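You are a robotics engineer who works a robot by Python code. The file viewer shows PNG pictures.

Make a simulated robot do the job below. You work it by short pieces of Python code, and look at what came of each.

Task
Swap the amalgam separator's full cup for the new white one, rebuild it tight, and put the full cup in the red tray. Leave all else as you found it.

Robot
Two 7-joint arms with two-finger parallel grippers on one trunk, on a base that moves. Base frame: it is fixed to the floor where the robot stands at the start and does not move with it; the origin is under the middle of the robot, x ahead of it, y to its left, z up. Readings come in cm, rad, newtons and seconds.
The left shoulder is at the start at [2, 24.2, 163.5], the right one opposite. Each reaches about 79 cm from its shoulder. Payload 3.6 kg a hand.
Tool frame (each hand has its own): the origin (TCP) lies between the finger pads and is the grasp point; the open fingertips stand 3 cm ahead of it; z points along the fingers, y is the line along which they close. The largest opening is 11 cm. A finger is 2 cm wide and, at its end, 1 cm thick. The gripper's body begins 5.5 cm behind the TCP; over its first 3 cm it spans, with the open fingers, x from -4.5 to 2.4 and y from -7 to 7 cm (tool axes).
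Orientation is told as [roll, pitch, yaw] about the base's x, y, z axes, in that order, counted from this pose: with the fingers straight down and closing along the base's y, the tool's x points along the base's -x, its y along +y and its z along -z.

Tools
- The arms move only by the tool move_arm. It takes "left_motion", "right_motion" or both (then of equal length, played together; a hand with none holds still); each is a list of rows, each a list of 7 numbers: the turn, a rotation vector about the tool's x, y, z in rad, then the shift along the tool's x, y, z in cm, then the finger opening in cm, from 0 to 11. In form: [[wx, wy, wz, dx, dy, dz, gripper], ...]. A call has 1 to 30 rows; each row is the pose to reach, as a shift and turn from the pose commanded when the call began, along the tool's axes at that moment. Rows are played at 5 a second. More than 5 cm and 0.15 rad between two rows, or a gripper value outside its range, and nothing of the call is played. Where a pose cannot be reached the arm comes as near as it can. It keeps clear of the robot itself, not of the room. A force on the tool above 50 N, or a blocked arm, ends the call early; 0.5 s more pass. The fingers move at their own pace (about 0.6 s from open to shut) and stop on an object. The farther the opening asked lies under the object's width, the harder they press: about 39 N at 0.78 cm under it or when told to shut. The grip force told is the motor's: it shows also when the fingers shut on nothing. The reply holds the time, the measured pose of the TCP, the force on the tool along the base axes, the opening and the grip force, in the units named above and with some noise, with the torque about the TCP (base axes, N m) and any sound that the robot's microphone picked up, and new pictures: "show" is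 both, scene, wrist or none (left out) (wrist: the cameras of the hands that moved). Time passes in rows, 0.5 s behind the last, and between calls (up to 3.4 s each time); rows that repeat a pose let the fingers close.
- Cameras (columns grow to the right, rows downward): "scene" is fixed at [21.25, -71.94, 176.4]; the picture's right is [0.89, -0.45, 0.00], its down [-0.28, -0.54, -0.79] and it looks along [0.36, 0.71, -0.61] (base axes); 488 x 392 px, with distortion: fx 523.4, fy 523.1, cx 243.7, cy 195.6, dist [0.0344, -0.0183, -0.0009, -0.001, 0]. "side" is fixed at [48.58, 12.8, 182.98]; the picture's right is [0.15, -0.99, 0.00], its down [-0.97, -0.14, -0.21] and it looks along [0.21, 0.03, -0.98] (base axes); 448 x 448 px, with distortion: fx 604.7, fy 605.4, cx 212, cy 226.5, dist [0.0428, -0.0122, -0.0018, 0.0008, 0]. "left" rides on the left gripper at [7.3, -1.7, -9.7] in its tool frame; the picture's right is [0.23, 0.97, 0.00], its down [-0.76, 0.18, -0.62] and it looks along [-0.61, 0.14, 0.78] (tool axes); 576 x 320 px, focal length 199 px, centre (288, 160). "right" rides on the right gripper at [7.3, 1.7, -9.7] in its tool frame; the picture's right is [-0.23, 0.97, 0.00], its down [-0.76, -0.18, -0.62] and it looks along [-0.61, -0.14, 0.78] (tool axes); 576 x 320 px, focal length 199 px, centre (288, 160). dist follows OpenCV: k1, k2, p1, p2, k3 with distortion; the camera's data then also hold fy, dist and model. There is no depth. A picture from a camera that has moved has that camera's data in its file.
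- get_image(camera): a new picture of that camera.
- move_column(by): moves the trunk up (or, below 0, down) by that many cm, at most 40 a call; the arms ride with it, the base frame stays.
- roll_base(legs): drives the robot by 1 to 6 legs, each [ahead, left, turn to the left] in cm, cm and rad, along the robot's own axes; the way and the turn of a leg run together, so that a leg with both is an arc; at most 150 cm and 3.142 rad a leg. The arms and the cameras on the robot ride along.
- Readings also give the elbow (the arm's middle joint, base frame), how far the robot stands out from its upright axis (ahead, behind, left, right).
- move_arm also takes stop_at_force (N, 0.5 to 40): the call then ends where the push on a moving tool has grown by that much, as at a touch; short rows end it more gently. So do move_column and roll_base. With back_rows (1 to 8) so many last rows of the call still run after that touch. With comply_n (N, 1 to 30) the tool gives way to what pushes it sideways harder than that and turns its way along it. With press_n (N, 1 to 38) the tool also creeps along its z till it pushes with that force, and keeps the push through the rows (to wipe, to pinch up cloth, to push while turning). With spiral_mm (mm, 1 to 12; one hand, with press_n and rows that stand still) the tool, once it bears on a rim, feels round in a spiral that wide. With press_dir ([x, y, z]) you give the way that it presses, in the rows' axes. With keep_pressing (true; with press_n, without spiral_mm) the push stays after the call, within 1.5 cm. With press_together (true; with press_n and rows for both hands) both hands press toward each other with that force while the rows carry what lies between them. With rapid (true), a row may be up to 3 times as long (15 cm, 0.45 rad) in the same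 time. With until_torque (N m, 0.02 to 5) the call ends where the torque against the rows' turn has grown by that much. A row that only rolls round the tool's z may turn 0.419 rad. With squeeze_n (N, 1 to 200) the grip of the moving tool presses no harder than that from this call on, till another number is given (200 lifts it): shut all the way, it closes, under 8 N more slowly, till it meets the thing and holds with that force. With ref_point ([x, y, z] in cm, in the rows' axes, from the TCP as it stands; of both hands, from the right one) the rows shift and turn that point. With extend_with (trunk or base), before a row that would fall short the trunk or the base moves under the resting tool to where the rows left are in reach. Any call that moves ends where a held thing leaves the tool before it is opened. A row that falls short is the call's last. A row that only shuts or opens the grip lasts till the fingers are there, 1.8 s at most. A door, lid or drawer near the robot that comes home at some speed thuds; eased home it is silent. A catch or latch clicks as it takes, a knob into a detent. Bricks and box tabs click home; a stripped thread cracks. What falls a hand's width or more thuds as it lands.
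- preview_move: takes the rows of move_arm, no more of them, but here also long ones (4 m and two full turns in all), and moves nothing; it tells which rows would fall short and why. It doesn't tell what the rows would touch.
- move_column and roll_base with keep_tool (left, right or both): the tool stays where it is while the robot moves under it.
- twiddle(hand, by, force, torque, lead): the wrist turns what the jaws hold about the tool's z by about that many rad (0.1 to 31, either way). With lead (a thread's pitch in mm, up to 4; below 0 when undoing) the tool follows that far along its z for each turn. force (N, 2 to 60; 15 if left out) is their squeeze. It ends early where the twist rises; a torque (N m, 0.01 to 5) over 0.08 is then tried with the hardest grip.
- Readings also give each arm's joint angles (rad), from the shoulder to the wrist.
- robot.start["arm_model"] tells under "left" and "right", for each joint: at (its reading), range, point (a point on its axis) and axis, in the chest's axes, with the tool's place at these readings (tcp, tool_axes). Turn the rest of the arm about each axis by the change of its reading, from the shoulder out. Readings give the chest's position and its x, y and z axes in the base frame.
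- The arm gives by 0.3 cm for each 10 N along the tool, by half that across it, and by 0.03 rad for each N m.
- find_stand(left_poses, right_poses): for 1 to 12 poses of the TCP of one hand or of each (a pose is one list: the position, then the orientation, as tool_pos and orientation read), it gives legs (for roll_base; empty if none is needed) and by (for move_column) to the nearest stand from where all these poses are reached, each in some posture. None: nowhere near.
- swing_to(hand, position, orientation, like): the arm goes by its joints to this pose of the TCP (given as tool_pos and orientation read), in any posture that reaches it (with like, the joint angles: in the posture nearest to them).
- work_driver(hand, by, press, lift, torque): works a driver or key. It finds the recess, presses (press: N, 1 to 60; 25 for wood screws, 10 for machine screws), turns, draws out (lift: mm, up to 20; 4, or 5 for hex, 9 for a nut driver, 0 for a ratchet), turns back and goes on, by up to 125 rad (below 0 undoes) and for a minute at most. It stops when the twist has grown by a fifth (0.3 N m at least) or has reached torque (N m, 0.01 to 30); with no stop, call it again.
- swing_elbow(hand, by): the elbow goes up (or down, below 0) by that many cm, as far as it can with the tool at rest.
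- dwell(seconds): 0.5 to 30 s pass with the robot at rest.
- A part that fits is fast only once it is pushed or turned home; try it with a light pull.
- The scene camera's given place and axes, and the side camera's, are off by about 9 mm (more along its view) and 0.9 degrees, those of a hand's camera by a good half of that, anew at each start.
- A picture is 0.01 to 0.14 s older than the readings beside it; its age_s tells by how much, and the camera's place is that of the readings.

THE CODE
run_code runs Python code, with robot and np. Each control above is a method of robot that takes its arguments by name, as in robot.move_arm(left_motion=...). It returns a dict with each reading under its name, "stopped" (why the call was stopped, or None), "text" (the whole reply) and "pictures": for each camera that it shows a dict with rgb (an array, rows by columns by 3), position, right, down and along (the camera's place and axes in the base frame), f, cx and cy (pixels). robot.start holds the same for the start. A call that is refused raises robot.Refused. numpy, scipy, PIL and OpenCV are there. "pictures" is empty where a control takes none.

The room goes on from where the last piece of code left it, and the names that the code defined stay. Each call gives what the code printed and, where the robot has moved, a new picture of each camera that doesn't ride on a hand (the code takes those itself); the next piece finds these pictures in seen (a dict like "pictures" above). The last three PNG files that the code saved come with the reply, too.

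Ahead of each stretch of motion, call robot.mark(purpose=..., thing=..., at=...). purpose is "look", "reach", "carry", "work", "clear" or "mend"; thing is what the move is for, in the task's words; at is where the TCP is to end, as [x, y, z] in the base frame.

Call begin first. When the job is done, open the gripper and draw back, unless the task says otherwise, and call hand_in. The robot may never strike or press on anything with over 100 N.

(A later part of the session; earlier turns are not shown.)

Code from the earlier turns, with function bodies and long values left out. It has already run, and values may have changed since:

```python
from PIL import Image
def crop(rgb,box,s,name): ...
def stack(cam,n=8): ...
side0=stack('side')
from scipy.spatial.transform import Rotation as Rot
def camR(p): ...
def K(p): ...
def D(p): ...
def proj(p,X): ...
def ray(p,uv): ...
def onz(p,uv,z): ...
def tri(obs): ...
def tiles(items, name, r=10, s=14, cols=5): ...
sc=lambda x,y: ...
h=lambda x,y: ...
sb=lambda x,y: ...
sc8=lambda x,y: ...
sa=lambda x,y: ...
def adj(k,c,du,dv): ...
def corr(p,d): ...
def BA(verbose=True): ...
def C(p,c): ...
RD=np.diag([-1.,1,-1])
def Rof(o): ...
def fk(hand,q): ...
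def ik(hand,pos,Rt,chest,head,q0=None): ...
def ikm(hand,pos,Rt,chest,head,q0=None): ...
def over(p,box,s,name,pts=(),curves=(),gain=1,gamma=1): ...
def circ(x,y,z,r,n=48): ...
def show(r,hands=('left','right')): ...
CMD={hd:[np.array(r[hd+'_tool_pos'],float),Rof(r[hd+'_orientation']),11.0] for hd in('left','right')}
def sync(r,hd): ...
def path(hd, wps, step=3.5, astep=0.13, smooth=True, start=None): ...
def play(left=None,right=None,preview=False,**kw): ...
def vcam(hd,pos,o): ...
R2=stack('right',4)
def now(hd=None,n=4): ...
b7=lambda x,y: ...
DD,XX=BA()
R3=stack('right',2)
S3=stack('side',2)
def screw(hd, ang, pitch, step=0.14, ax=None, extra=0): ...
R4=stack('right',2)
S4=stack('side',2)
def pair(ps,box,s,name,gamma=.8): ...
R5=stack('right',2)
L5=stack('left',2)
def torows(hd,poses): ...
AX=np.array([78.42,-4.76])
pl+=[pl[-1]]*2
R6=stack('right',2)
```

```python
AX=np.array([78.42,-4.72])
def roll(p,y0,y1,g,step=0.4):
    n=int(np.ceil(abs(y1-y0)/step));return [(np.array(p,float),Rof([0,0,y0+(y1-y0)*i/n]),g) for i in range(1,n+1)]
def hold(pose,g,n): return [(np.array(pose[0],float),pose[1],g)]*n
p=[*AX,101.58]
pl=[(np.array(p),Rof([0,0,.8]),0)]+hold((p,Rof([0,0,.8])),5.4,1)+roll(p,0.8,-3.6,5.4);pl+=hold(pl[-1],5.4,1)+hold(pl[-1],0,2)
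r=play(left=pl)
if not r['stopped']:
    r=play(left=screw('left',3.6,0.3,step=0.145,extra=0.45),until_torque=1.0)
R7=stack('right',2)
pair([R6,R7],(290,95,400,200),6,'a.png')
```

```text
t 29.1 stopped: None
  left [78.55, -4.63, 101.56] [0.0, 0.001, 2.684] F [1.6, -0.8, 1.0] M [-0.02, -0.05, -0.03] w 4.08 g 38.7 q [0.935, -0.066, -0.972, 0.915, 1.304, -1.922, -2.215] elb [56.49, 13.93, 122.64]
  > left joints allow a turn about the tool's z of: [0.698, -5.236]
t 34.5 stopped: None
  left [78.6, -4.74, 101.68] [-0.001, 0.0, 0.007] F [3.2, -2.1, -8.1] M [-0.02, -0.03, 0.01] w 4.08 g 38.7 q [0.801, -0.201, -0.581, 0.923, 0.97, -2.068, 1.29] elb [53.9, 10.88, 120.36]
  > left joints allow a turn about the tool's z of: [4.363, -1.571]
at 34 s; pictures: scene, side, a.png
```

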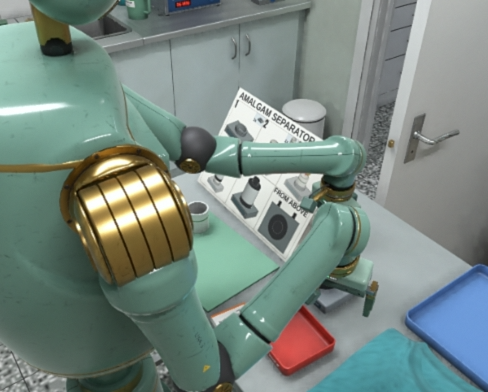

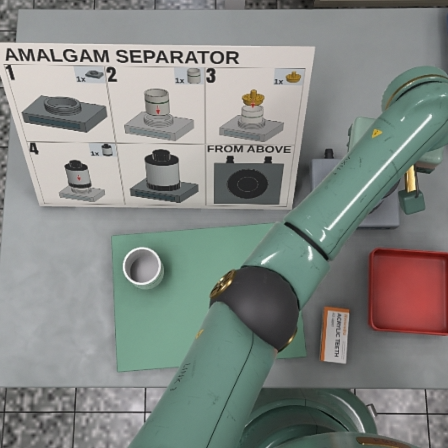

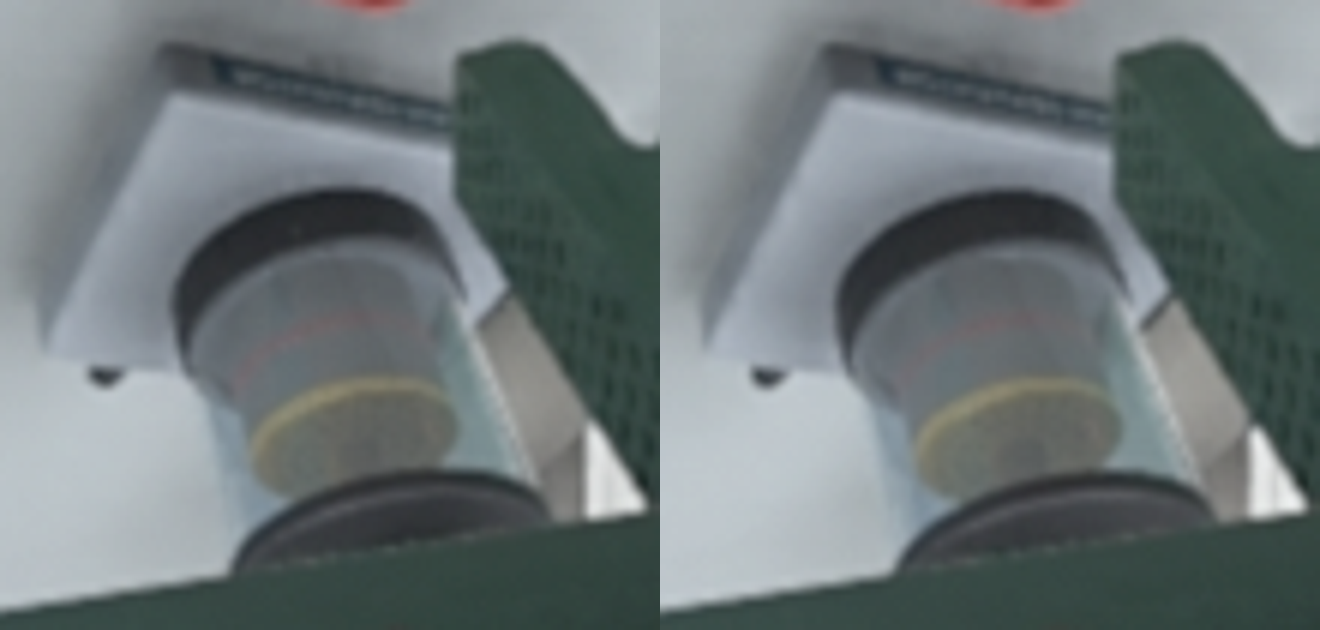

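```python
print(r['text'])
S7=stack('side',6);L7=stack('left',3)
pair([side0,S7],(305,185,410,240),7,'a.png')
over(C(L7,'left'),(190,0,390,200),5.5,'b.png',curves=[circ(*AX,100.35+.35,1.97),circ(*AX,97.9+.35,4.17),circ(*AX,87.75,4.25),np.array([XX[k] for k in('baseNL','baseNR','matFR','cardBR')])],gamma=.7)
print(R2['position'],R6['position'],R7['position'],R2['along'],R7['along'])
pair([R2,R7],(290,95,400,200),6,'c.png')
```

```text
clock: 34.5
left_tool_pos: [78.6, -4.74, 101.68]
left_orientation: [-0.001, 0.0, 0.007]
left_wrist_force: [3.2, -2.1, -8.1]
left_moment: [-0.02, -0.03, 0.01]
left_gripper_width: 4.08
left_grip_force: 38.7
left_joint angles: [0.801, -0.201, -0.581, 0.923, 0.97, -2.068, 1.29]
left_elbow: [53.9, 10.88, 120.36]
right_tool_pos: [66.94, -22.04, 104.97]
right_orientation: [-0.002, -0.252, 0.648]
right_wrist_force: [0.0, -0.4, 0.7]
right_moment: [0.01, 0.01, 0.0]
right_gripper_width: 11.02
right_grip_force: 0.1
right_joint angles: [0.159, -0.002, -0.171, 2.032, 1.138, -2.513, 0.586]
right_elbow: [38.02, -29.17, 109.71]
left joints allow a turn about the tool's z of: [4.363, -1.571]
trunk travel left (down, up): [-51.6, 24.7]
robot x, y, heading: [28.1, -5.76, 0.001]
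stands out: [55.9, 32.0, 30.4, 29.6]
chest position: [29.06, -5.94, 140.27]
chest axes: [[0.9997, 0.0014, -0.0242], [-0.0014, 1.0, 0.0004], [0.0242, -0.0003, 0.9997]]
[ 58.34 -26.46 112.66] [ 58.45 -26.24 112.56] [ 58.46 -26.33 112.63] [ 0.7108  0.3608 -0.6038] [ 0.7085  0.3596 -0.6072]
at 34 s; pictures: a.png, b.png, c.png
```

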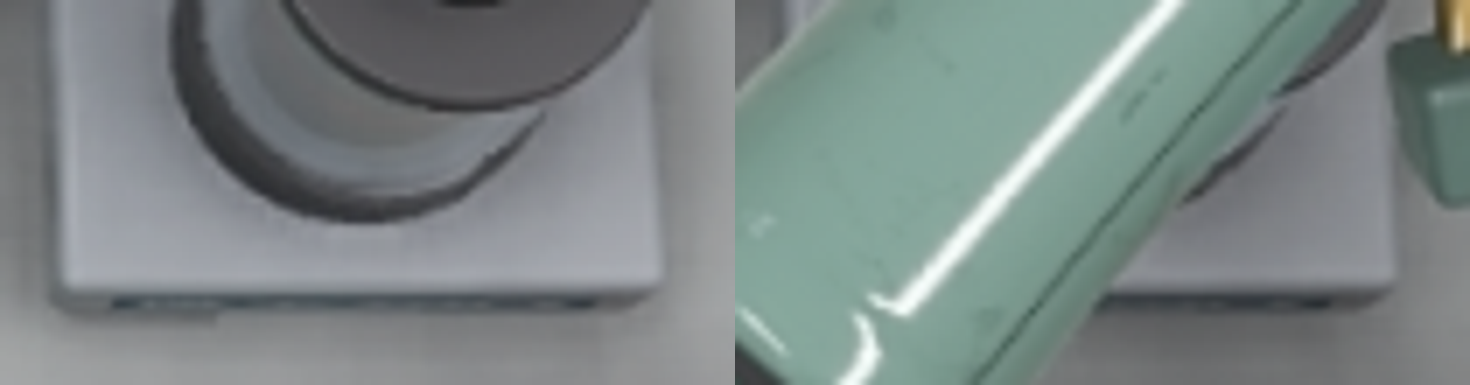

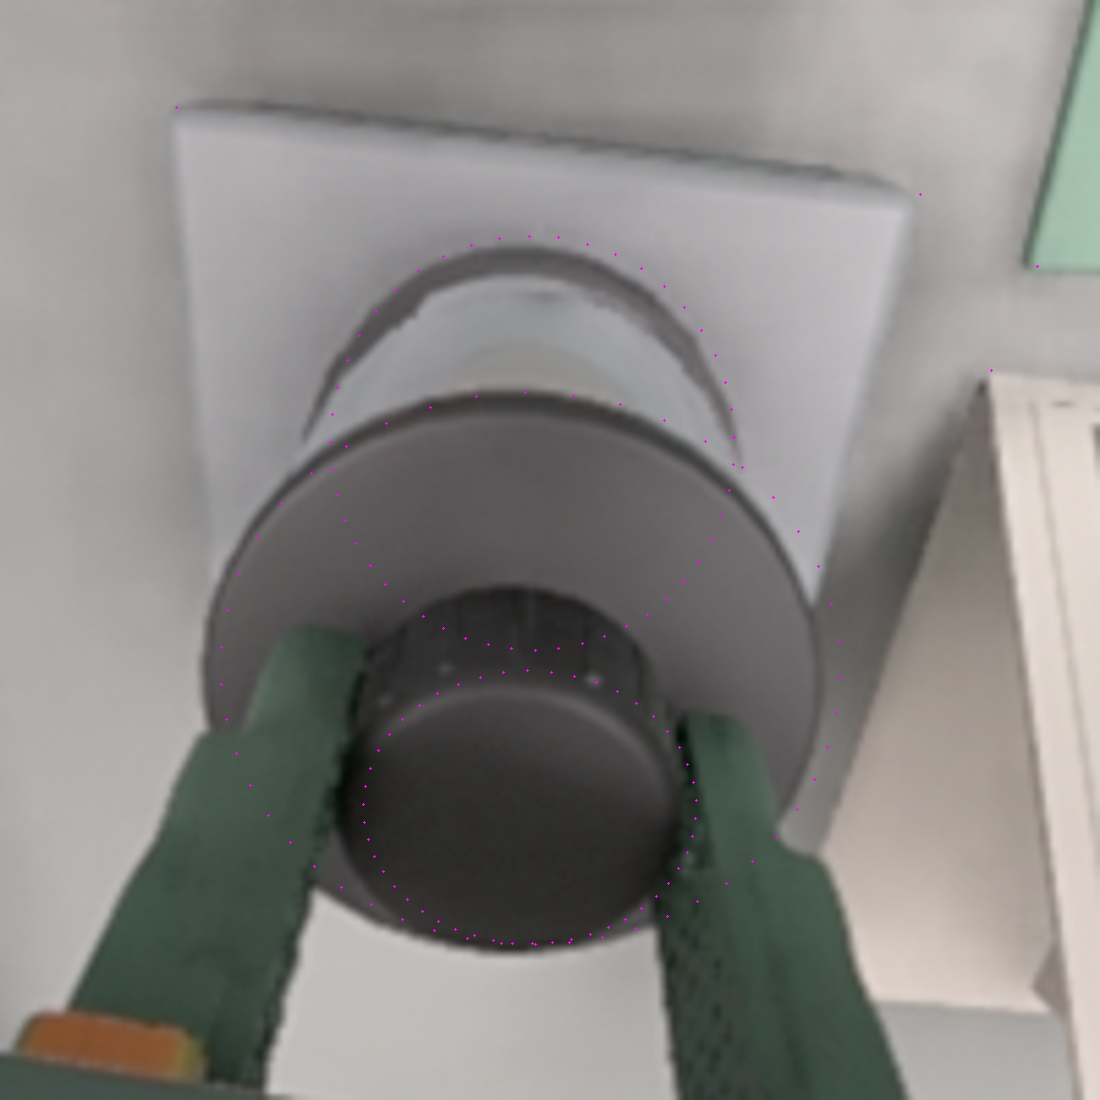

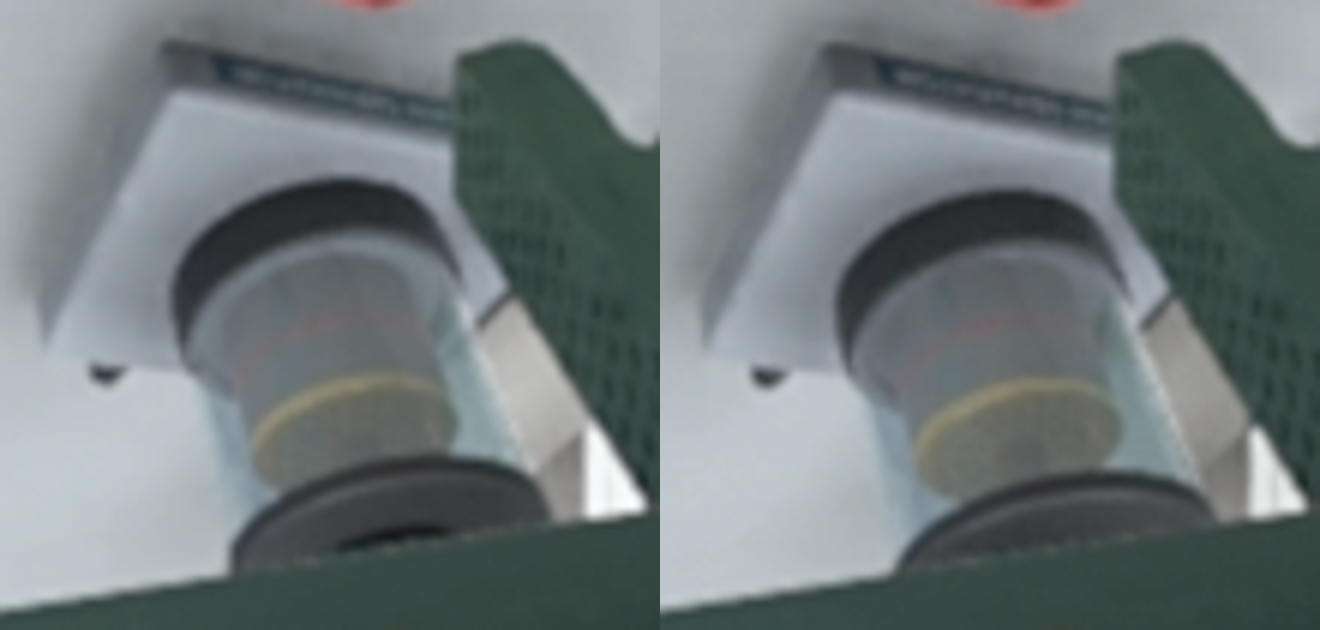

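```python
pl=screw('left',1.4,0.2,step=0.145)
r=play(left=pl,until_torque=1.0);print(CMD['left'][0])
R8=stack('right',2)
pair([R7,R8],(290,95,400,200),6,'a.png')
```

```text
t 36.8 stopped: None
  left [78.5, -4.77, 101.77] [0.0, 0.001, 1.407] F [3.1, 0.2, -9.3] M [-0.06, -0.08, -0.03] w 4.08 g 38.7 q [0.756, -0.281, -0.398, 0.93, 0.787, -2.103, 2.611] elb [52.54, 8.7, 120.02]
  > left joints allow a turn about the tool's z of: [5.76, -0.349]
[ 78.42        -4.72       102.24645072]
at 37 s; pictures: scene, side, a.png
```

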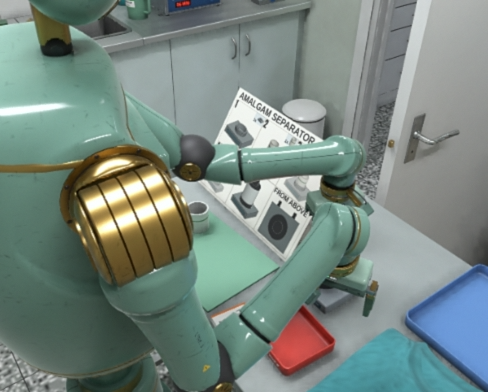

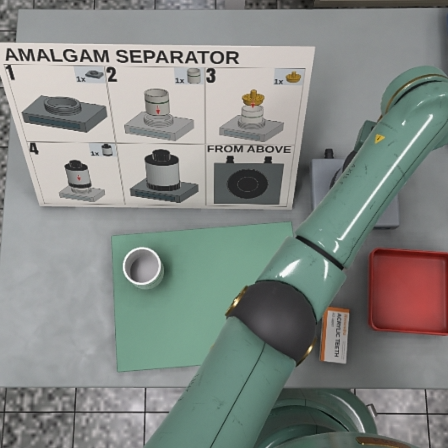

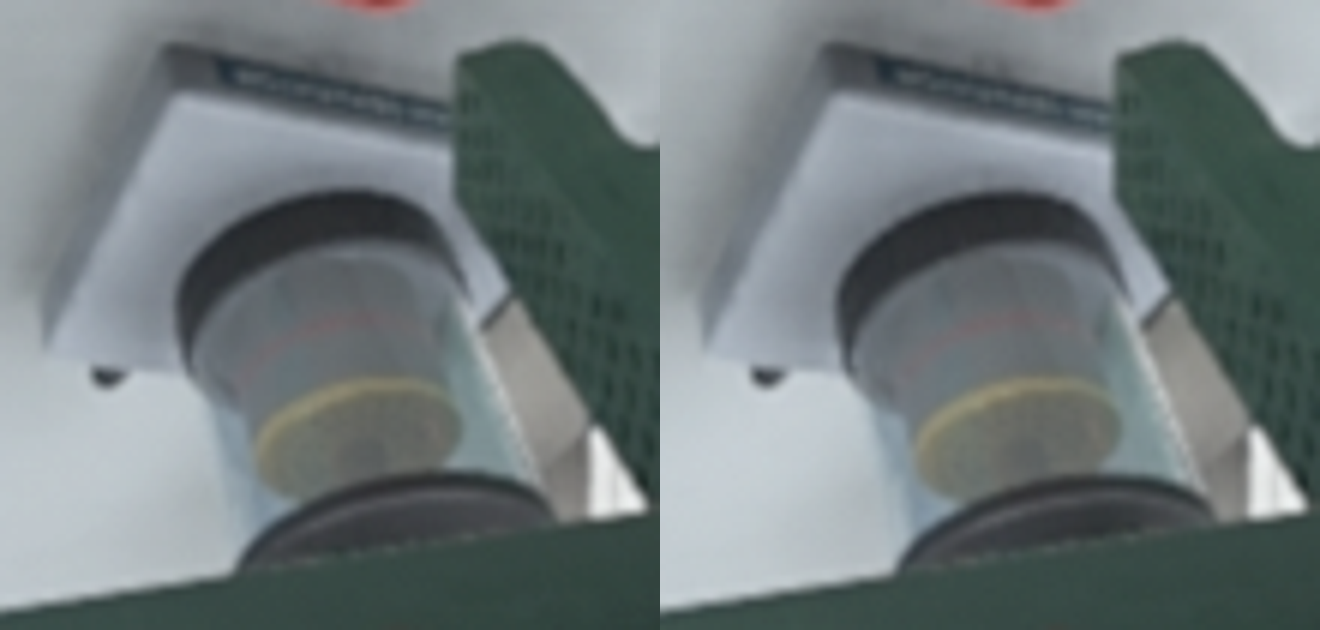

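```python
AX=np.array([78.48,-4.73])
p=[*AX,101.75];q0=(np.array(p),Rof([0,0,1.4]),0)
pl=[q0]+hold(q0,5.4,1)+roll(p,1.4,-3.7,5.4);pl+=hold(pl[-1],5.4,1)+hold(pl[-1],0,2)
r=play(left=pl)
if not r['stopped']:
    try: r=play(left=screw('left',3.7,0.25,step=0.3,extra=0.45),until_torque=1.0)
    except robot.Refused as e:
        print(e);r=play(left=screw('left',3.7,0.25,step=0.145,extra=0.45),until_torque=1.0)
print(CMD['left'][0])
R9=stack('right',2)
pair([R8,R9],(290,95,400,200),6,'a.png')
```

```text
t 41.4 stopped: None
  left [78.45, -4.75, 101.59] [0.0, 0.0, 2.582] F [-2.1, 0.5, 1.0] M [-0.01, 0.0, -0.01] w 4.06 g 39.4 q [0.956, -0.061, -1.011, 0.906, 1.335, -1.902, -2.313] elb [56.59, 13.99, 123.12]
  > left joints allow a turn about the tool's z of: [0.698, -5.411]
t 44.4 stopped: None
  left [78.37, -4.79, 101.88] [-0.001, 0.0, 0.0] F [-2.4, 0.4, -11.8] M [0.01, -0.05, 0.0] w 4.06 g 38.9 q [0.824, -0.171, -0.654, 0.925, 1.044, -2.056, 1.316] elb [54.35, 11.18, 120.63]
  > left joints allow a turn about the tool's z of: [4.363, -1.745]
[ 78.48        -4.73       102.34721832]
at 44 s; pictures: scene, side, a.png
```

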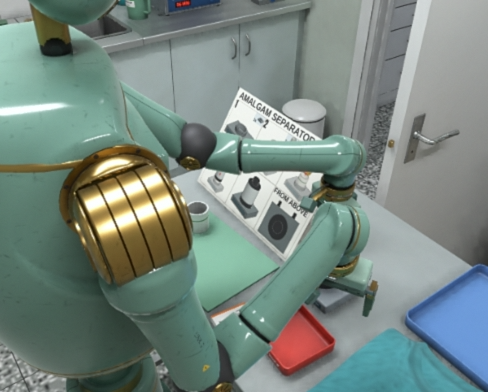

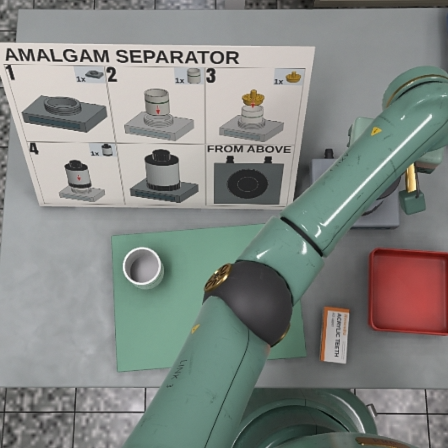

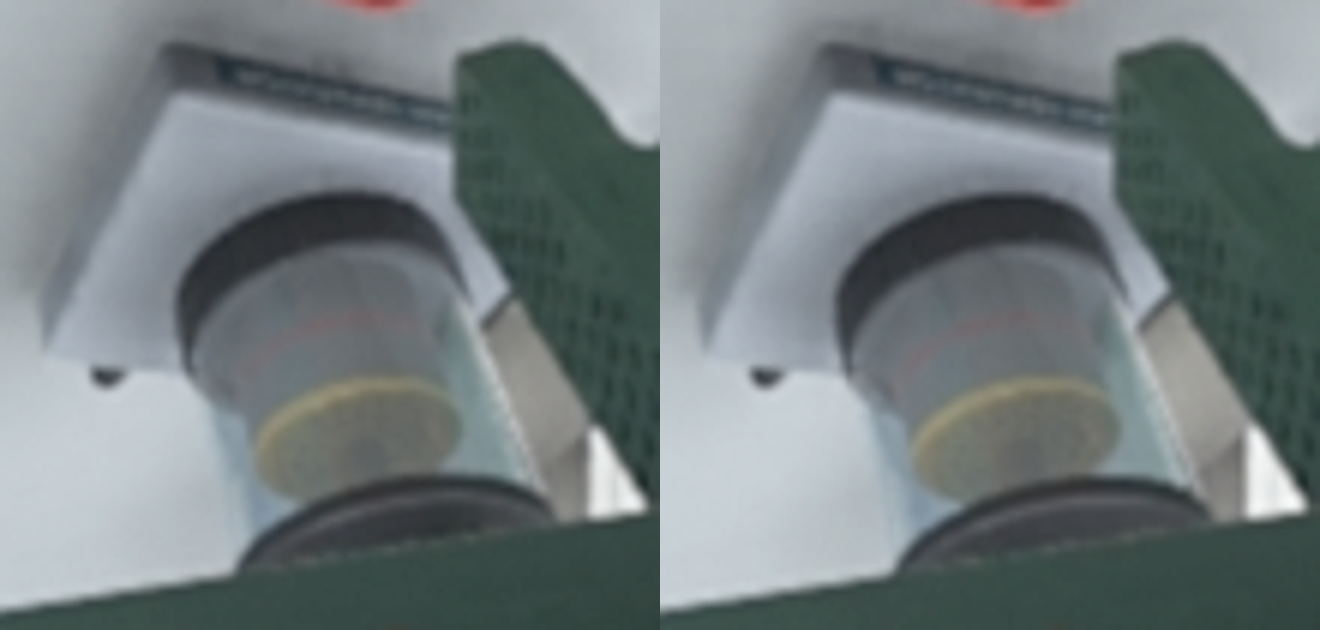

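```python
from scipy.ndimage import map_coordinates,gaussian_filter1d
def edge(p,u0,u1,v0,v1,sign,ch=None):
    a=p['rgb'].astype(float);g=a.mean(2) if ch is None else a@np.array(ch)
    vs=np.arange(v0,v1,0.1);out=[]
    for u in range(u0,u1):
        pr=gaussian_filter1d(map_coordinates(g,[vs,0*vs+u],order=3),6,order=1)*sign;out.append(vs[pr.argmax()]+.5)
    return np.mean(out)
for nm,p,a in [('R3',R3,0),('R4',R4,.25),('R5',R5,4),('R6',R6,4.55),('R7',R7,8.15),('R8',R8,9.55),('R9',R9,13.25)]:
    e1=edge(p,354,360,166,179,-1);e2=edge(p,352,358,153,160,1,[.5,.5,-1]);e3=edge(p,345,352,121,131,-1);e4=edge(p,335,345,111,120,1)
    print(nm,a,np.round([e1,e2,e1-e2,e3,e4,e3-e4],2))
c=C(R9,'right');d=np.array([-.68,-.73])
print(proj(c,[[*(AX+4.17*d),z] for z in(97.5,98.5)]),proj(c,[[*(AX+4.25*d),z] for z in(87.5,88.5)]))
```

```text
R3 0 [171.75 157.63  14.12 125.33 114.31  11.02]
R4 0.25 [171.82 157.53  14.28 125.33 114.38  10.95]
R5 4 [173.45 157.73  15.72 126.39 114.76  11.63]
R6 4.55 [173.47 157.6   15.87 126.33 114.59  11.74]
R7 8.15 [174.08 157.68  16.4  126.56 114.47  12.09]
R8 9.55 [174.43 157.62  16.82 126.87 114.54  12.33]
R9 13.25 [174.82 157.65  17.17 127.2  114.45  12.75]
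[[350.20297461 173.62206245]
 [351.96633937 179.53579247]] [[335.89660987 125.6430493 ]
 [337.0888635  129.6414601 ]]
at 44 s; pictures: none, as the robot has not moved
```

```python
AX=np.array([78.45,-4.73]);TOT=13.25
r=play(left=screw('left',1.45,0.2,step=0.3,extra=-0.1),until_torque=1.0);TOT+=1.45
for k in range(2):
    if r['stopped'] or r['left_wrist_force'][2]>-4.5:break
    p=[*AX,101.42+TOT*0.2/2/np.pi];q0=(np.array(p),Rof([0,0,1.45]),0)
    pl=[q0]+hold(q0,5.4,1)+roll(p,1.45,-3.7,5.4);pl+=hold(pl[-1],5.4,1)+hold(pl[-1],0,2)
    r=play(left=pl)
    if r['stopped']:break
    r=play(left=screw('left',5.15,0.2,step=0.3,extra=0.4),until_torque=1.0);TOT+=5.15
print(TOT,CMD['left'][0])
R10=stack('right',2)
pair([R9,R10],(290,95,400,200),6,'a.png')
```

```text
t 45.9 stopped: None
  left [78.47, -4.88, 101.9] [-0.002, 0.001, 1.455] F [-3.8, -0.1, -9.1] M [-0.04, 0.0, -0.03] w 4.06 g 38.2 q [0.761, -0.283, -0.396, 0.927, 0.791, -2.107, 2.66] elb [52.69, 8.41, 119.79]
  > left joints allow a turn about the tool's z of: [5.76, -0.349]
t 50.4 stopped: None
  left [78.58, -4.7, 101.65] [0.002, -0.004, 2.585] F [-1.2, -0.1, 1.5] M [-0.01, 0.03, 0.02] w 4.06 g 39.5 q [0.958, -0.059, -1.012, 0.909, 1.342, -1.909, -2.304] elb [56.9, 14.17, 122.98]
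  > left joints allow a turn about the tool's z of: [0.698, -5.411]
t 54.5 stopped: None
  left [78.4, -4.74, 102.04] [0.001, 0.0, 1.454] F [0.9, -1.8, -7.5] M [-0.01, -0.03, -0.05] w 4.06 g 38.8 q [0.759, -0.274, -0.41, 0.935, 0.81, -2.112, 2.672] elb [52.94, 8.78, 119.99]
  > left joints allow a turn about the tool's z of: [5.76, -0.349]
t 59.1 stopped: None
  left [78.38, -4.7, 101.89] [0.003, 0.0, 2.585] F [-1.4, 0.4, 1.2] M [-0.04, -0.02, 0.06] w 4.03 g 39.5 q [0.96, -0.054, -1.012, 0.922, 1.349, -1.918, -2.295] elb [56.53, 14.14, 123.09]
  > left joints allow a turn about the tool's z of: [0.698, -5.411]
t 63.7 stopped: None
  left [78.41, -4.75, 102.47] [0.003, 0.001, 1.449] F [0.2, 0.3, -1.8] M [0.0, -0.06, 0.03] w 4.03 g 39.2 q [0.766, -0.278, -0.407, 0.939, 0.826, -2.136, 2.683] elb [52.91, 8.63, 120.33]
  > left joints allow a turn about the tool's z of: [5.76, -0.349]
25.0 [ 78.45        -4.73       102.61577472]
at 64 s; pictures: scene, side, a.png
```

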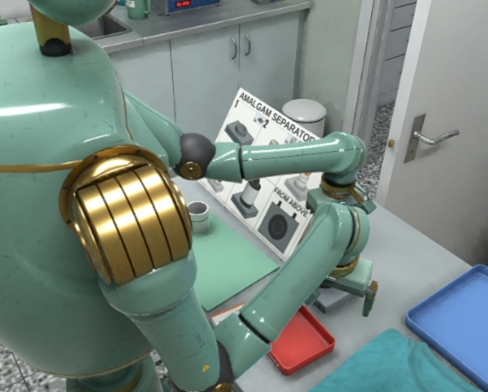

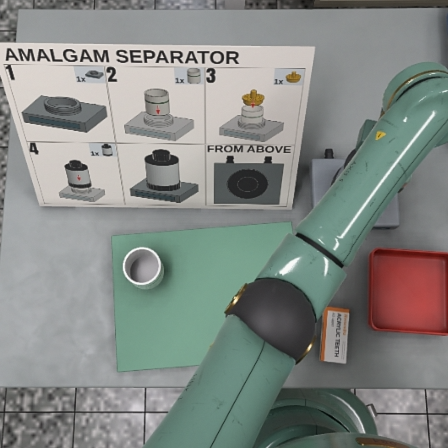

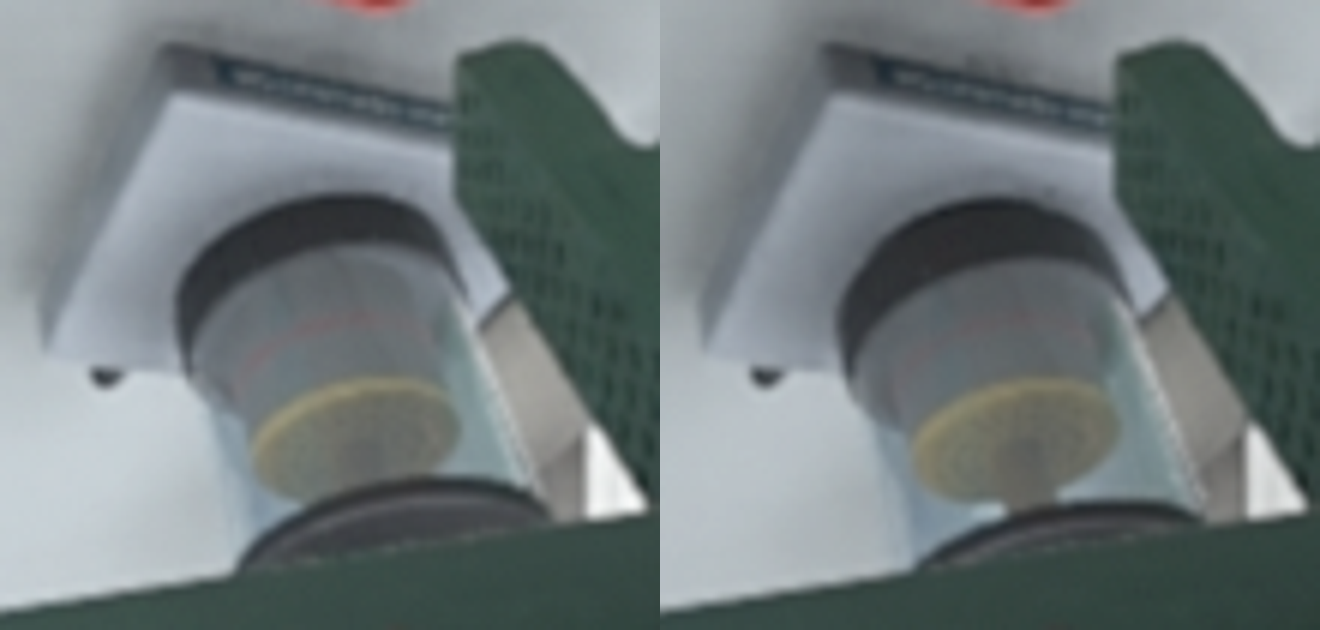

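```python
for HP in ([56,6],[57,8],[58,7],[59,6],[60,7]):
    pl=path('left',[([*AX,113],None,0,2.5),([70,0.5,112.5],[0,0,1.3],0),([*(np.array(HP)+[3,-1.5]),103.5],[0,0,1.1],0),([*HP,100.6],[0,0,1.1],0,2.5)])
    print(HP);play(left=pl,preview=True)
```

```text
[56, 6]
15 rows: left hand would fall short: row 12, 13, 14, 15 (row 12: joint 3, 7 at its end (1 is at the shoulder); short by 1.3 cm and 0.017 rad; another posture of the arm reaches the last pose; with extend_with the robot looks for a place from which the rows are in reach)
[57, 8]
15 rows: left hand would fall short: row 13, 14, 15 (row 13: joint 3, 7 at its end (1 is at the shoulder); short by 3.0 cm and 0.017 rad; another posture of the arm reaches the last pose; with extend_with the robot looks for a place from which the rows are in reach)
[58, 7]
14 rows: left hand would fall short: row 12, 13, 14 (row 12: joint 3, 7 at its end (1 is at the shoulder); short by 1.2 cm and 0.017 rad; another posture of the arm reaches the last pose; with extend_with the robot looks for a place from which the rows are in reach)
[59, 6]
14 rows: left hand would fall short: row 13, 14 (row 13: joint 3, 7 at its end (1 is at the shoulder); short by 2.5 cm and 0.0 rad; another posture of the arm reaches the last pose; with extend_with the robot looks for a place from which the rows are in reach)
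[60, 7]
14 rows: left hand would fall short: row 13, 14 (row 13: joint 3, 7 at its end (1 is at the shoulder); short by 1.1 cm and 0.0 rad; another posture of the arm reaches the last pose; with extend_with the robot looks for a place from which the rows are in reach)
at 64 s; pictures: scene, side
```

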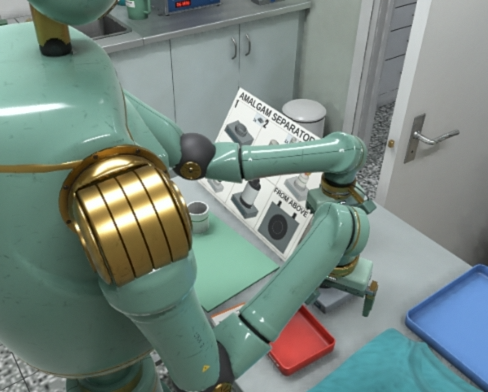

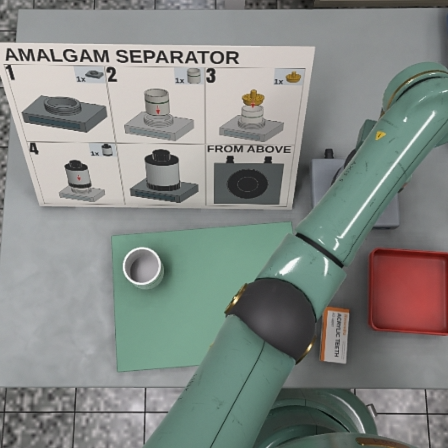

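```python
for yw in (0.5,0.0):
  for HP in ([56,6],[58,7],[60,7],[62,7],[65,8.5]):
    pl=path('left',[([*AX,112.6],[0,0,1.0],0,2.5),([71.5,-0.5,112.3],[0,0,.6],0),([*(np.array(HP)*.6+.4*np.array([71.5,-.5])),103],[0,0,yw],0),([*HP,100.6],[0,0,yw],0,2.5)])
    print(yw,HP);play(left=pl,preview=True)
CH=np.array([29.0,-5.9,140.3])
for pos in ([*AX,112.6],[71.5,-.5,112.3],[63,4,103],[58,7,100],[62,7,100],[54,16,90.5],[65,15,90.5],[60.5,26.9,91],[*AX,92.5]):
    print(pos,[np.round(a,2) for a in ikm('left',pos,Rof([0,0,0]),CH,0)])
```

```text
0.5 [56, 6]
16 rows: every row is in reach
0.5 [58, 7]
15 rows: every row is in reach
0.5 [60, 7]
15 rows: every row is in reach
0.5 [62, 7]
14 rows: every row is in reach
0.5 [65, 8.5]
14 rows: every row is in reach
0.0 [56, 6]
16 rows: every row is in reach
0.0 [58, 7]
16 rows: every row is in reach
0.0 [60, 7]
16 rows: every row is in reach
0.0 [62, 7]
16 rows: every row is in reach
0.0 [65, 8.5]
15 rows: every row is in reach
[np.float64(78.45), np.float64(-4.73), 112.6] [array([ 0.84, -0.24, -0.47,  1.15,  1.33, -2.65,  1.68]), np.float64(0.0)]
[71.5, -0.5, 112.3] [array([ 0.92,  0.22, -0.99,  1.62,  1.9 , -2.51,  2.07]), np.float64(0.0)]
[63, 4, 103] [array([ 0.08, -0.3 , -0.24,  1.9 ,  0.85, -2.71,  1.29]), np.float64(0.76)]
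[58, 7, 100] [array([-0.11, -0.26, -0.21,  2.05,  0.77, -2.61,  1.13]), np.float64(0.0)]
[62, 7, 100] [array([ 0.03, -0.24, -0.19,  1.92,  0.82, -2.61,  1.16]), np.float64(0.0)]
[54, 16, 90.5] [array([-0.26,  0.14, -0.19,  1.95,  0.78, -2.05,  0.91]), np.float64(0.0)]
[65, 15, 90.5] [array([ 0.08,  0.04, -0.15,  1.6 ,  0.75, -2.06,  0.84]), np.float64(0.0)]
[60.5, 26.9, 91] [array([-0.07,  0.22,  0.07,  1.74,  0.92, -2.06,  0.66]), np.float64(0.0)]
[np.float64(78.45), np.float64(-4.73), 92.5] [array([ 0.83, -0.18, -0.88,  0.58,  0.99, -1.57,  1.09]), np.float64(0.87)]
at 64 s; pictures: scene, side
```

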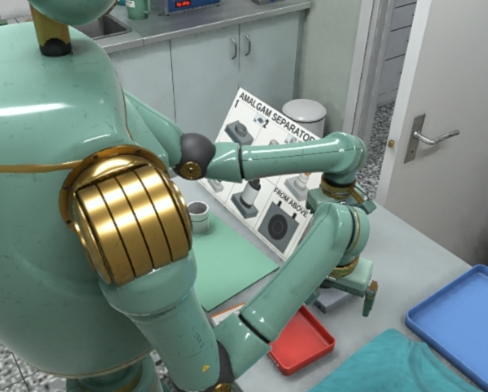

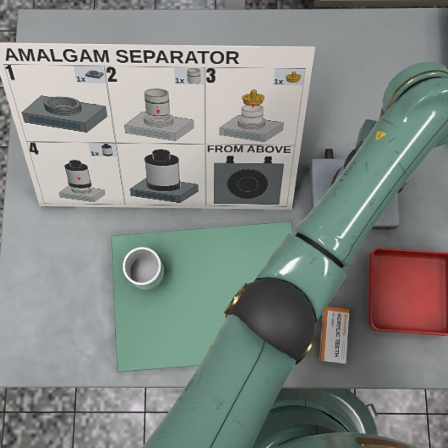

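```python
HP=np.array([56.,7.]);HY=0.3
robot.mark(purpose='carry',thing='separator housing to the mat',at=[*HP,99.6])
pl=path('left',[([*AX,104.2],[0,0,1.3],0,0.9),([*AX,112.6],[0,0,.9],0,2.5),([71.5,-0.5,112.3],[0,0,.55],0),([62,4,103.5],[0,0,HY],0),([*HP,101.6],None,0,2.5),([*HP,100.6],None,0,1.2)])
r=play(left=pl,preview=True)
if 'every row' in r['text']:
    r=play(left=pl)
    if not r['stopped']:
        r=play(left=path('left',[([*HP,99.0],None,0)],step=0.2,smooth=False),stop_at_force=3)
R11=stack('right',4);L11=stack('left',2);S11=stack('side',6)
over(R11,(290,95,400,200),8,'a.png');over(L11,(0,0,576,320),2,'b.png');over(S11,(300,135,420,240),8,'c.png');
```

```text
17 rows: every row is in reach
t 67.6 stopped: None
  left [56.01, 6.97, 100.61] [0.0, 0.006, 0.299] F [0.6, 0.3, -1.4] M [-0.02, 0.0, -0.02] w 4.03 g 38.7 q [0.414, 0.543, -1.007, 2.119, 1.477, -2.288, 2.283] elb [42.79, 32.35, 114.97]
  > left joints allow a turn about the tool's z of: [5.236, -0.698]
t 70.1 stopped: stopped in row 8 (left hand): the force on the tool changed by as much as was asked; the commanded pose now lies on the row's line, as far along as the tool got
  left [56.12, 7.04, 99.12] [0.0, 0.006, 0.299] F [-0.7, 0.8, -1.4] M [-0.02, -0.01, 0.0] w 4.03 g 38.8 q [0.384, 0.534, -1.005, 2.079, 1.401, -2.227, 2.217] elb [42.04, 32.03, 114.57]
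  > left joints allow a turn about the tool's z of: [5.236, -1.222]
  > stopped in row 8 (left hand): the force on the tool changed by as much as was asked; the commanded pose now lies on the row's line, as far along as the tool got
at 70 s; pictures: scene, side, a.png, b.png, c.png
```

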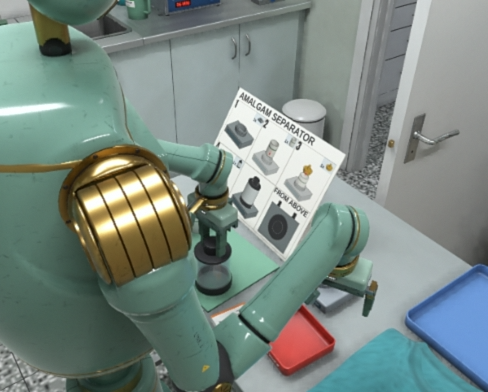

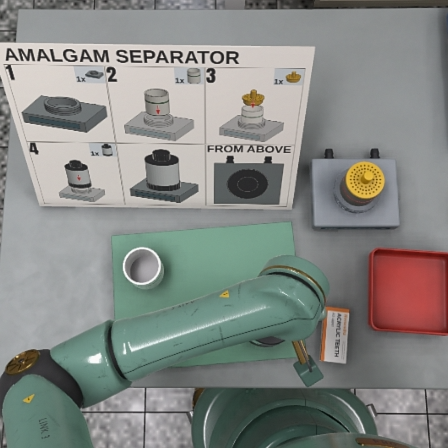

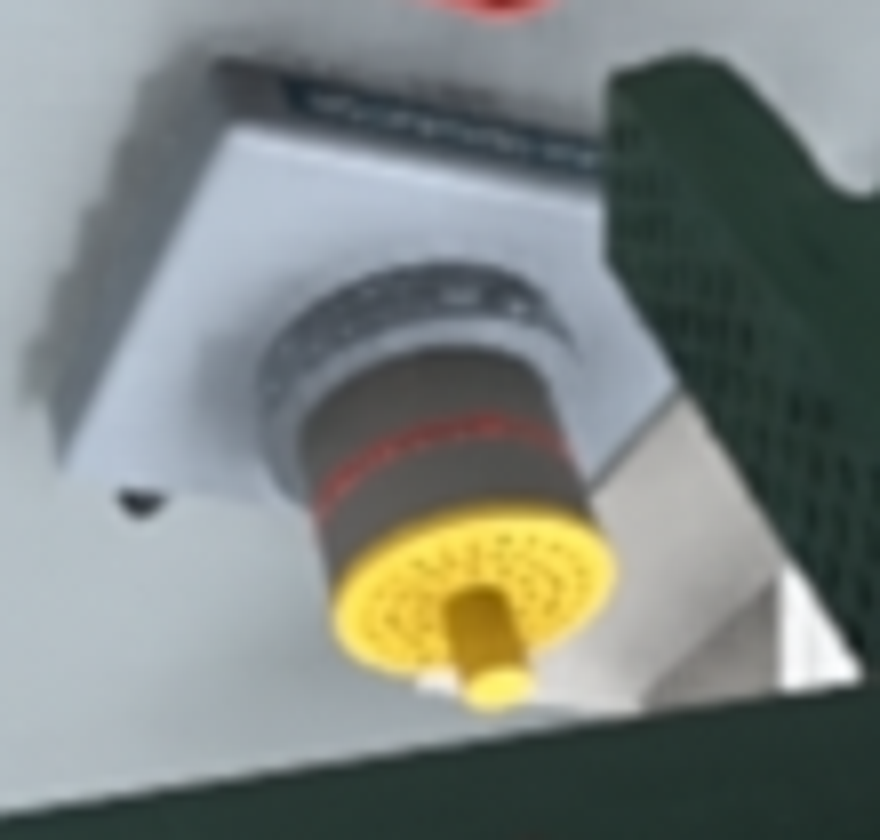

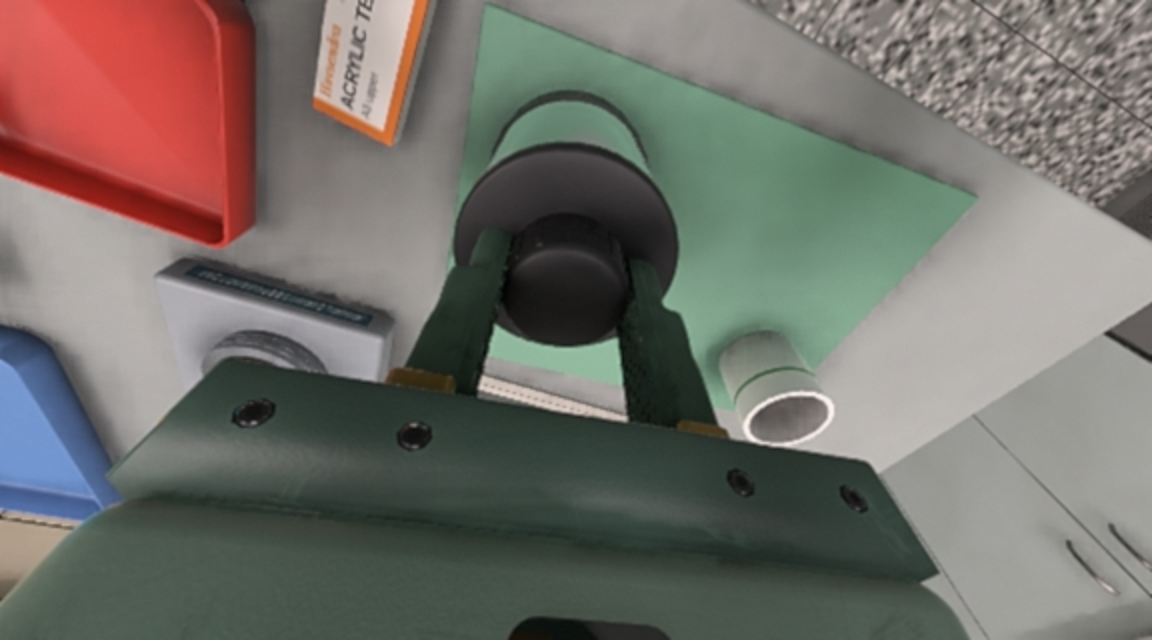

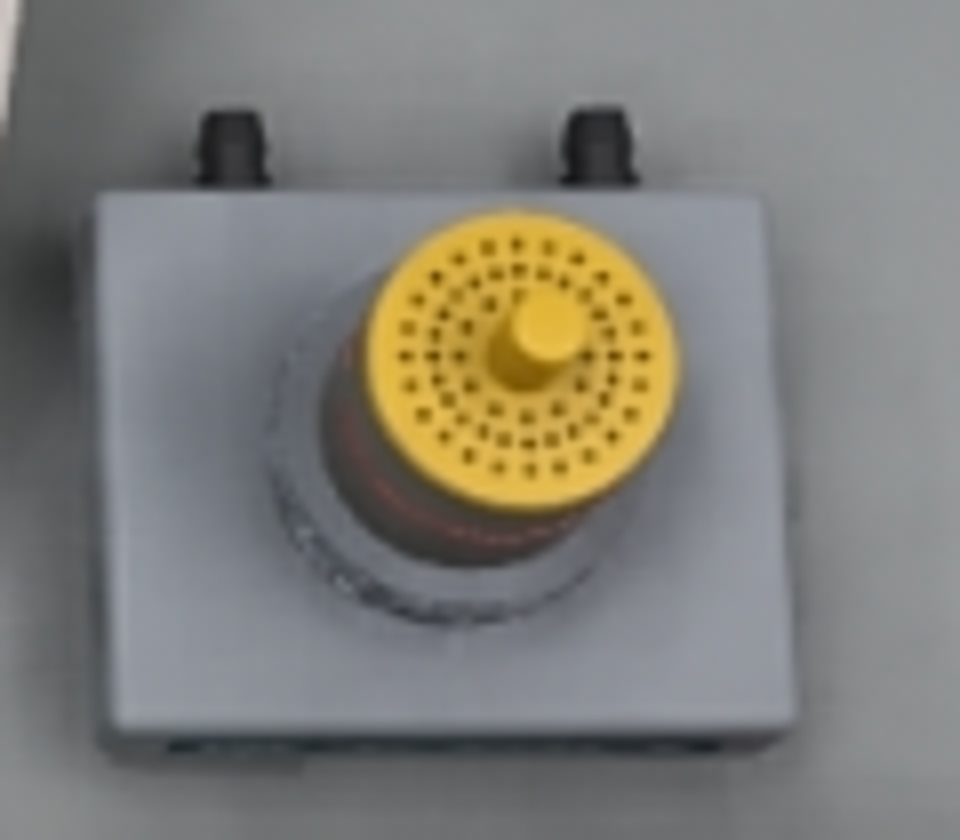

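```python
print(r['left_tool_pos'],r['left_orientation'])
cs=C(S11,'side');cr=C(R11,'right')
s8=lambda x,y:np.array((300+x/8,135+y/8));r8=lambda x,y:np.array((290+x/8,95+y/8))
X,e=tri([(cs,s8(549,326)),(cr,r8(498,686))]);print('stem top',X,e,np.linalg.norm(onz(cs,s8(510,326),X[2])-onz(cs,s8(588,326),X[2])))
X,e=tri([(cs,s8(523,357)),(cr,r8(477,604))]);print('disc',X,e,np.linalg.norm(onz(cs,s8(367,357),X[2])-onz(cs,s8(680,357),X[2])))
cv=[circ(*AX,96.3,.72,16),circ(*AX,93.8,2.9),circ(*AX,89.0,3.85),circ(*AX,89.0,2.9)]
over(cr,(290,95,400,200),8,'a.png',curves=cv);over(cs,(300,135,420,240),8,'c.png',curves=cv)
over(C(L11,'left'),(340,150,440,240),8,'b.png',curves=[circ(*XX['cup'],2.9),circ(*XX['cup'][:2],85.4,2.9)]);
```

```text
[56.12, 7.04, 99.12] [0.0, 0.006, 0.299]
stem top [78.39807829 -4.76139909 96.4533952 ] [array([-0.3,  0.4]), array([-0.3,  0.3])] 1.4386637235278692
disc [78.37416257 -4.73456138 94.46941913] [array([-0.4,  0.5]), array([-0.4,  0.4])] 5.899476489315355
at 70 s; pictures: a.png, c.png, b.png
```

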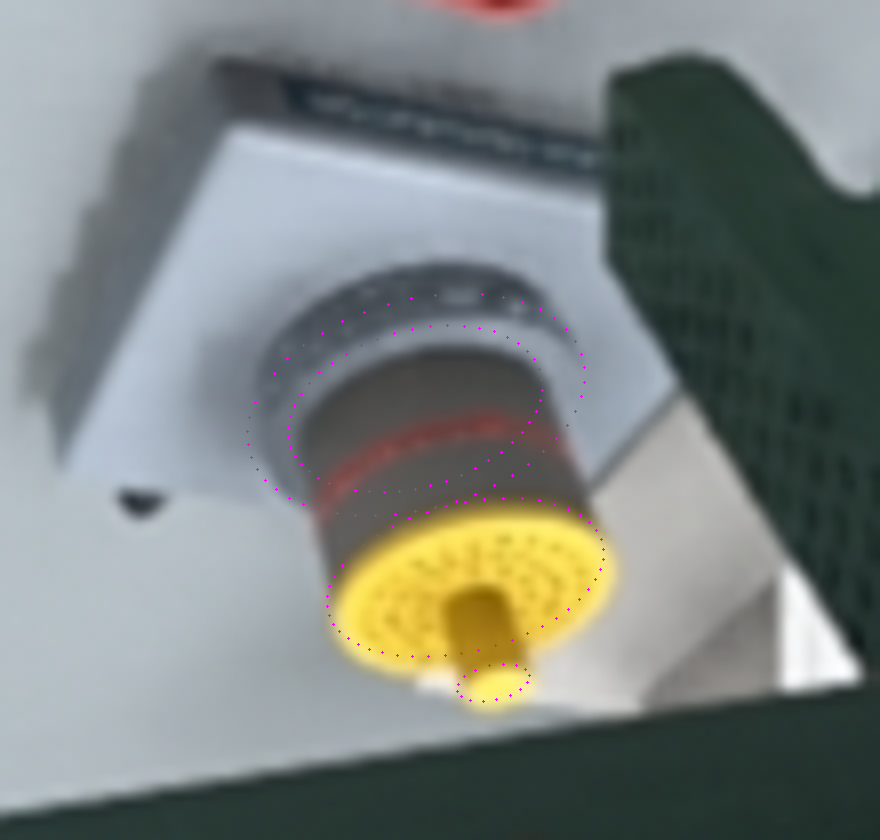

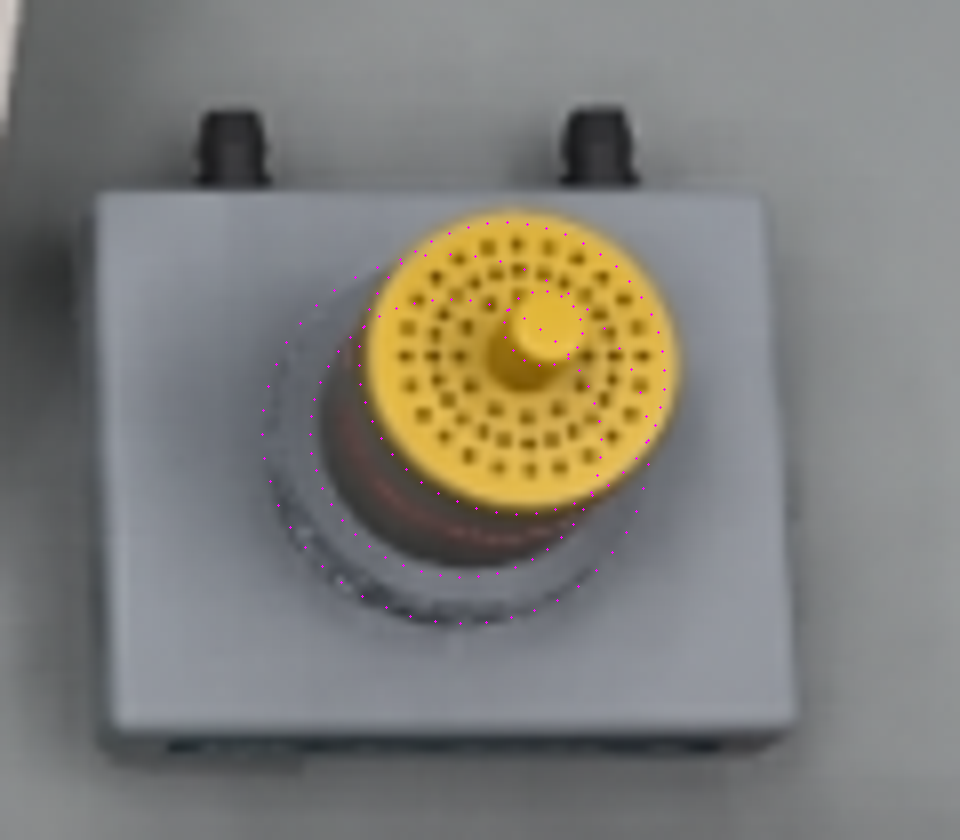

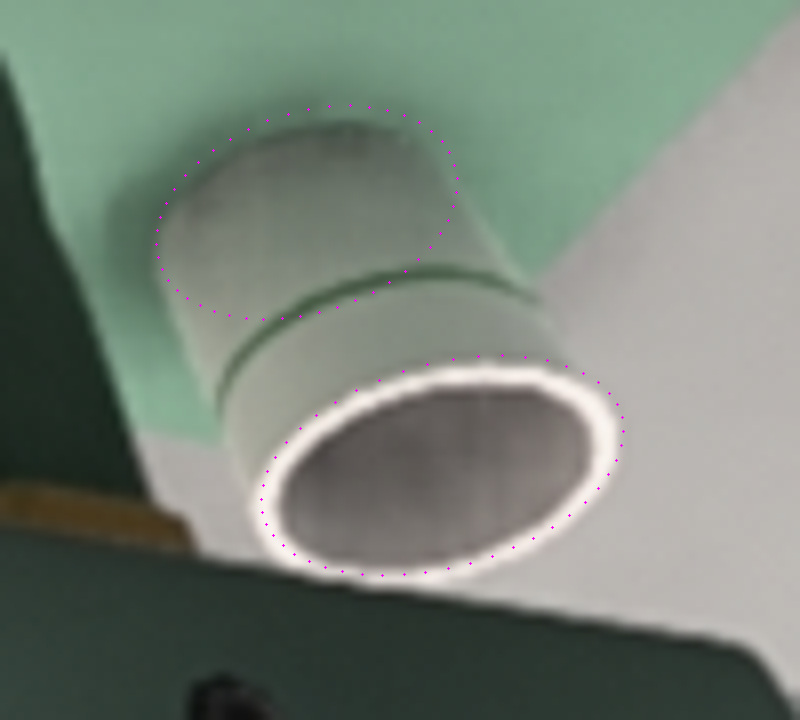

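```python
HZ=99.12
CMD['left']=[np.array([*HP,HZ]),Rof([0,0,HY]),0]
AX=np.array([78.44,-4.74])
robot.mark(purpose='clear',thing='separator housing',at=[*HP,102.8])
r=play(left=hold(CMD['left'],6.2,1))
robot.mark(purpose='reach',thing='yellow sieve of the separator',at=[*AX,97.7])
pl=path('left',[([*HP,102.8],None,6.2,2.2),([66,2,102.8],None,4.5),([*(AX+[-1.5,.8]),101.3],None,4.5),([*AX,99.8],None,4.5,1.5),([*AX,97.7],None,4,1.0)])
r=play(left=pl,preview=True)
if 'every row' in r['text']:
    r=play(left=pl)
    R12=stack('right',2);L12=stack('left',3)
    cv=[circ(*AX,96.45,.72,16),circ(*AX,94.25,2.9)]
    over(C(R12,'right'),(290,95,400,200),8,'a.png',curves=cv);over(C(L12,'left'),(200,20,380,200),5,'b.png',curves=cv)
```

```text
t 70.7 stopped: None
  left [56.14, 7.04, 99.09] [0.0, 0.006, 0.299] F [0.6, 0.0, 0.0] M [-0.02, 0.01, 0.01] w 6.23 g 0.0 q [0.384, 0.534, -1.005, 2.077, 1.401, -2.225, 2.215] elb [42.04, 32.03, 114.57]
  > left joints allow a turn about the tool's z of: [5.236, -1.222]
14 rows: every row is in reach
t 74.1 stopped: None
  left [78.4, -4.98, 97.53] [0.002, 0.002, 0.299] F [-0.5, -0.1, 0.2] M [-0.03, 0.01, -0.01] w 3.94 g 0.1 q [0.915, -0.122, -0.967, 0.75, 1.189, -1.759, 1.548] elb [55.7, 12.4, 122.43]
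  > left joints allow a turn about the tool's z of: [4.538, -1.571]
at 74 s; pictures: scene, side, a.png, b.png
```

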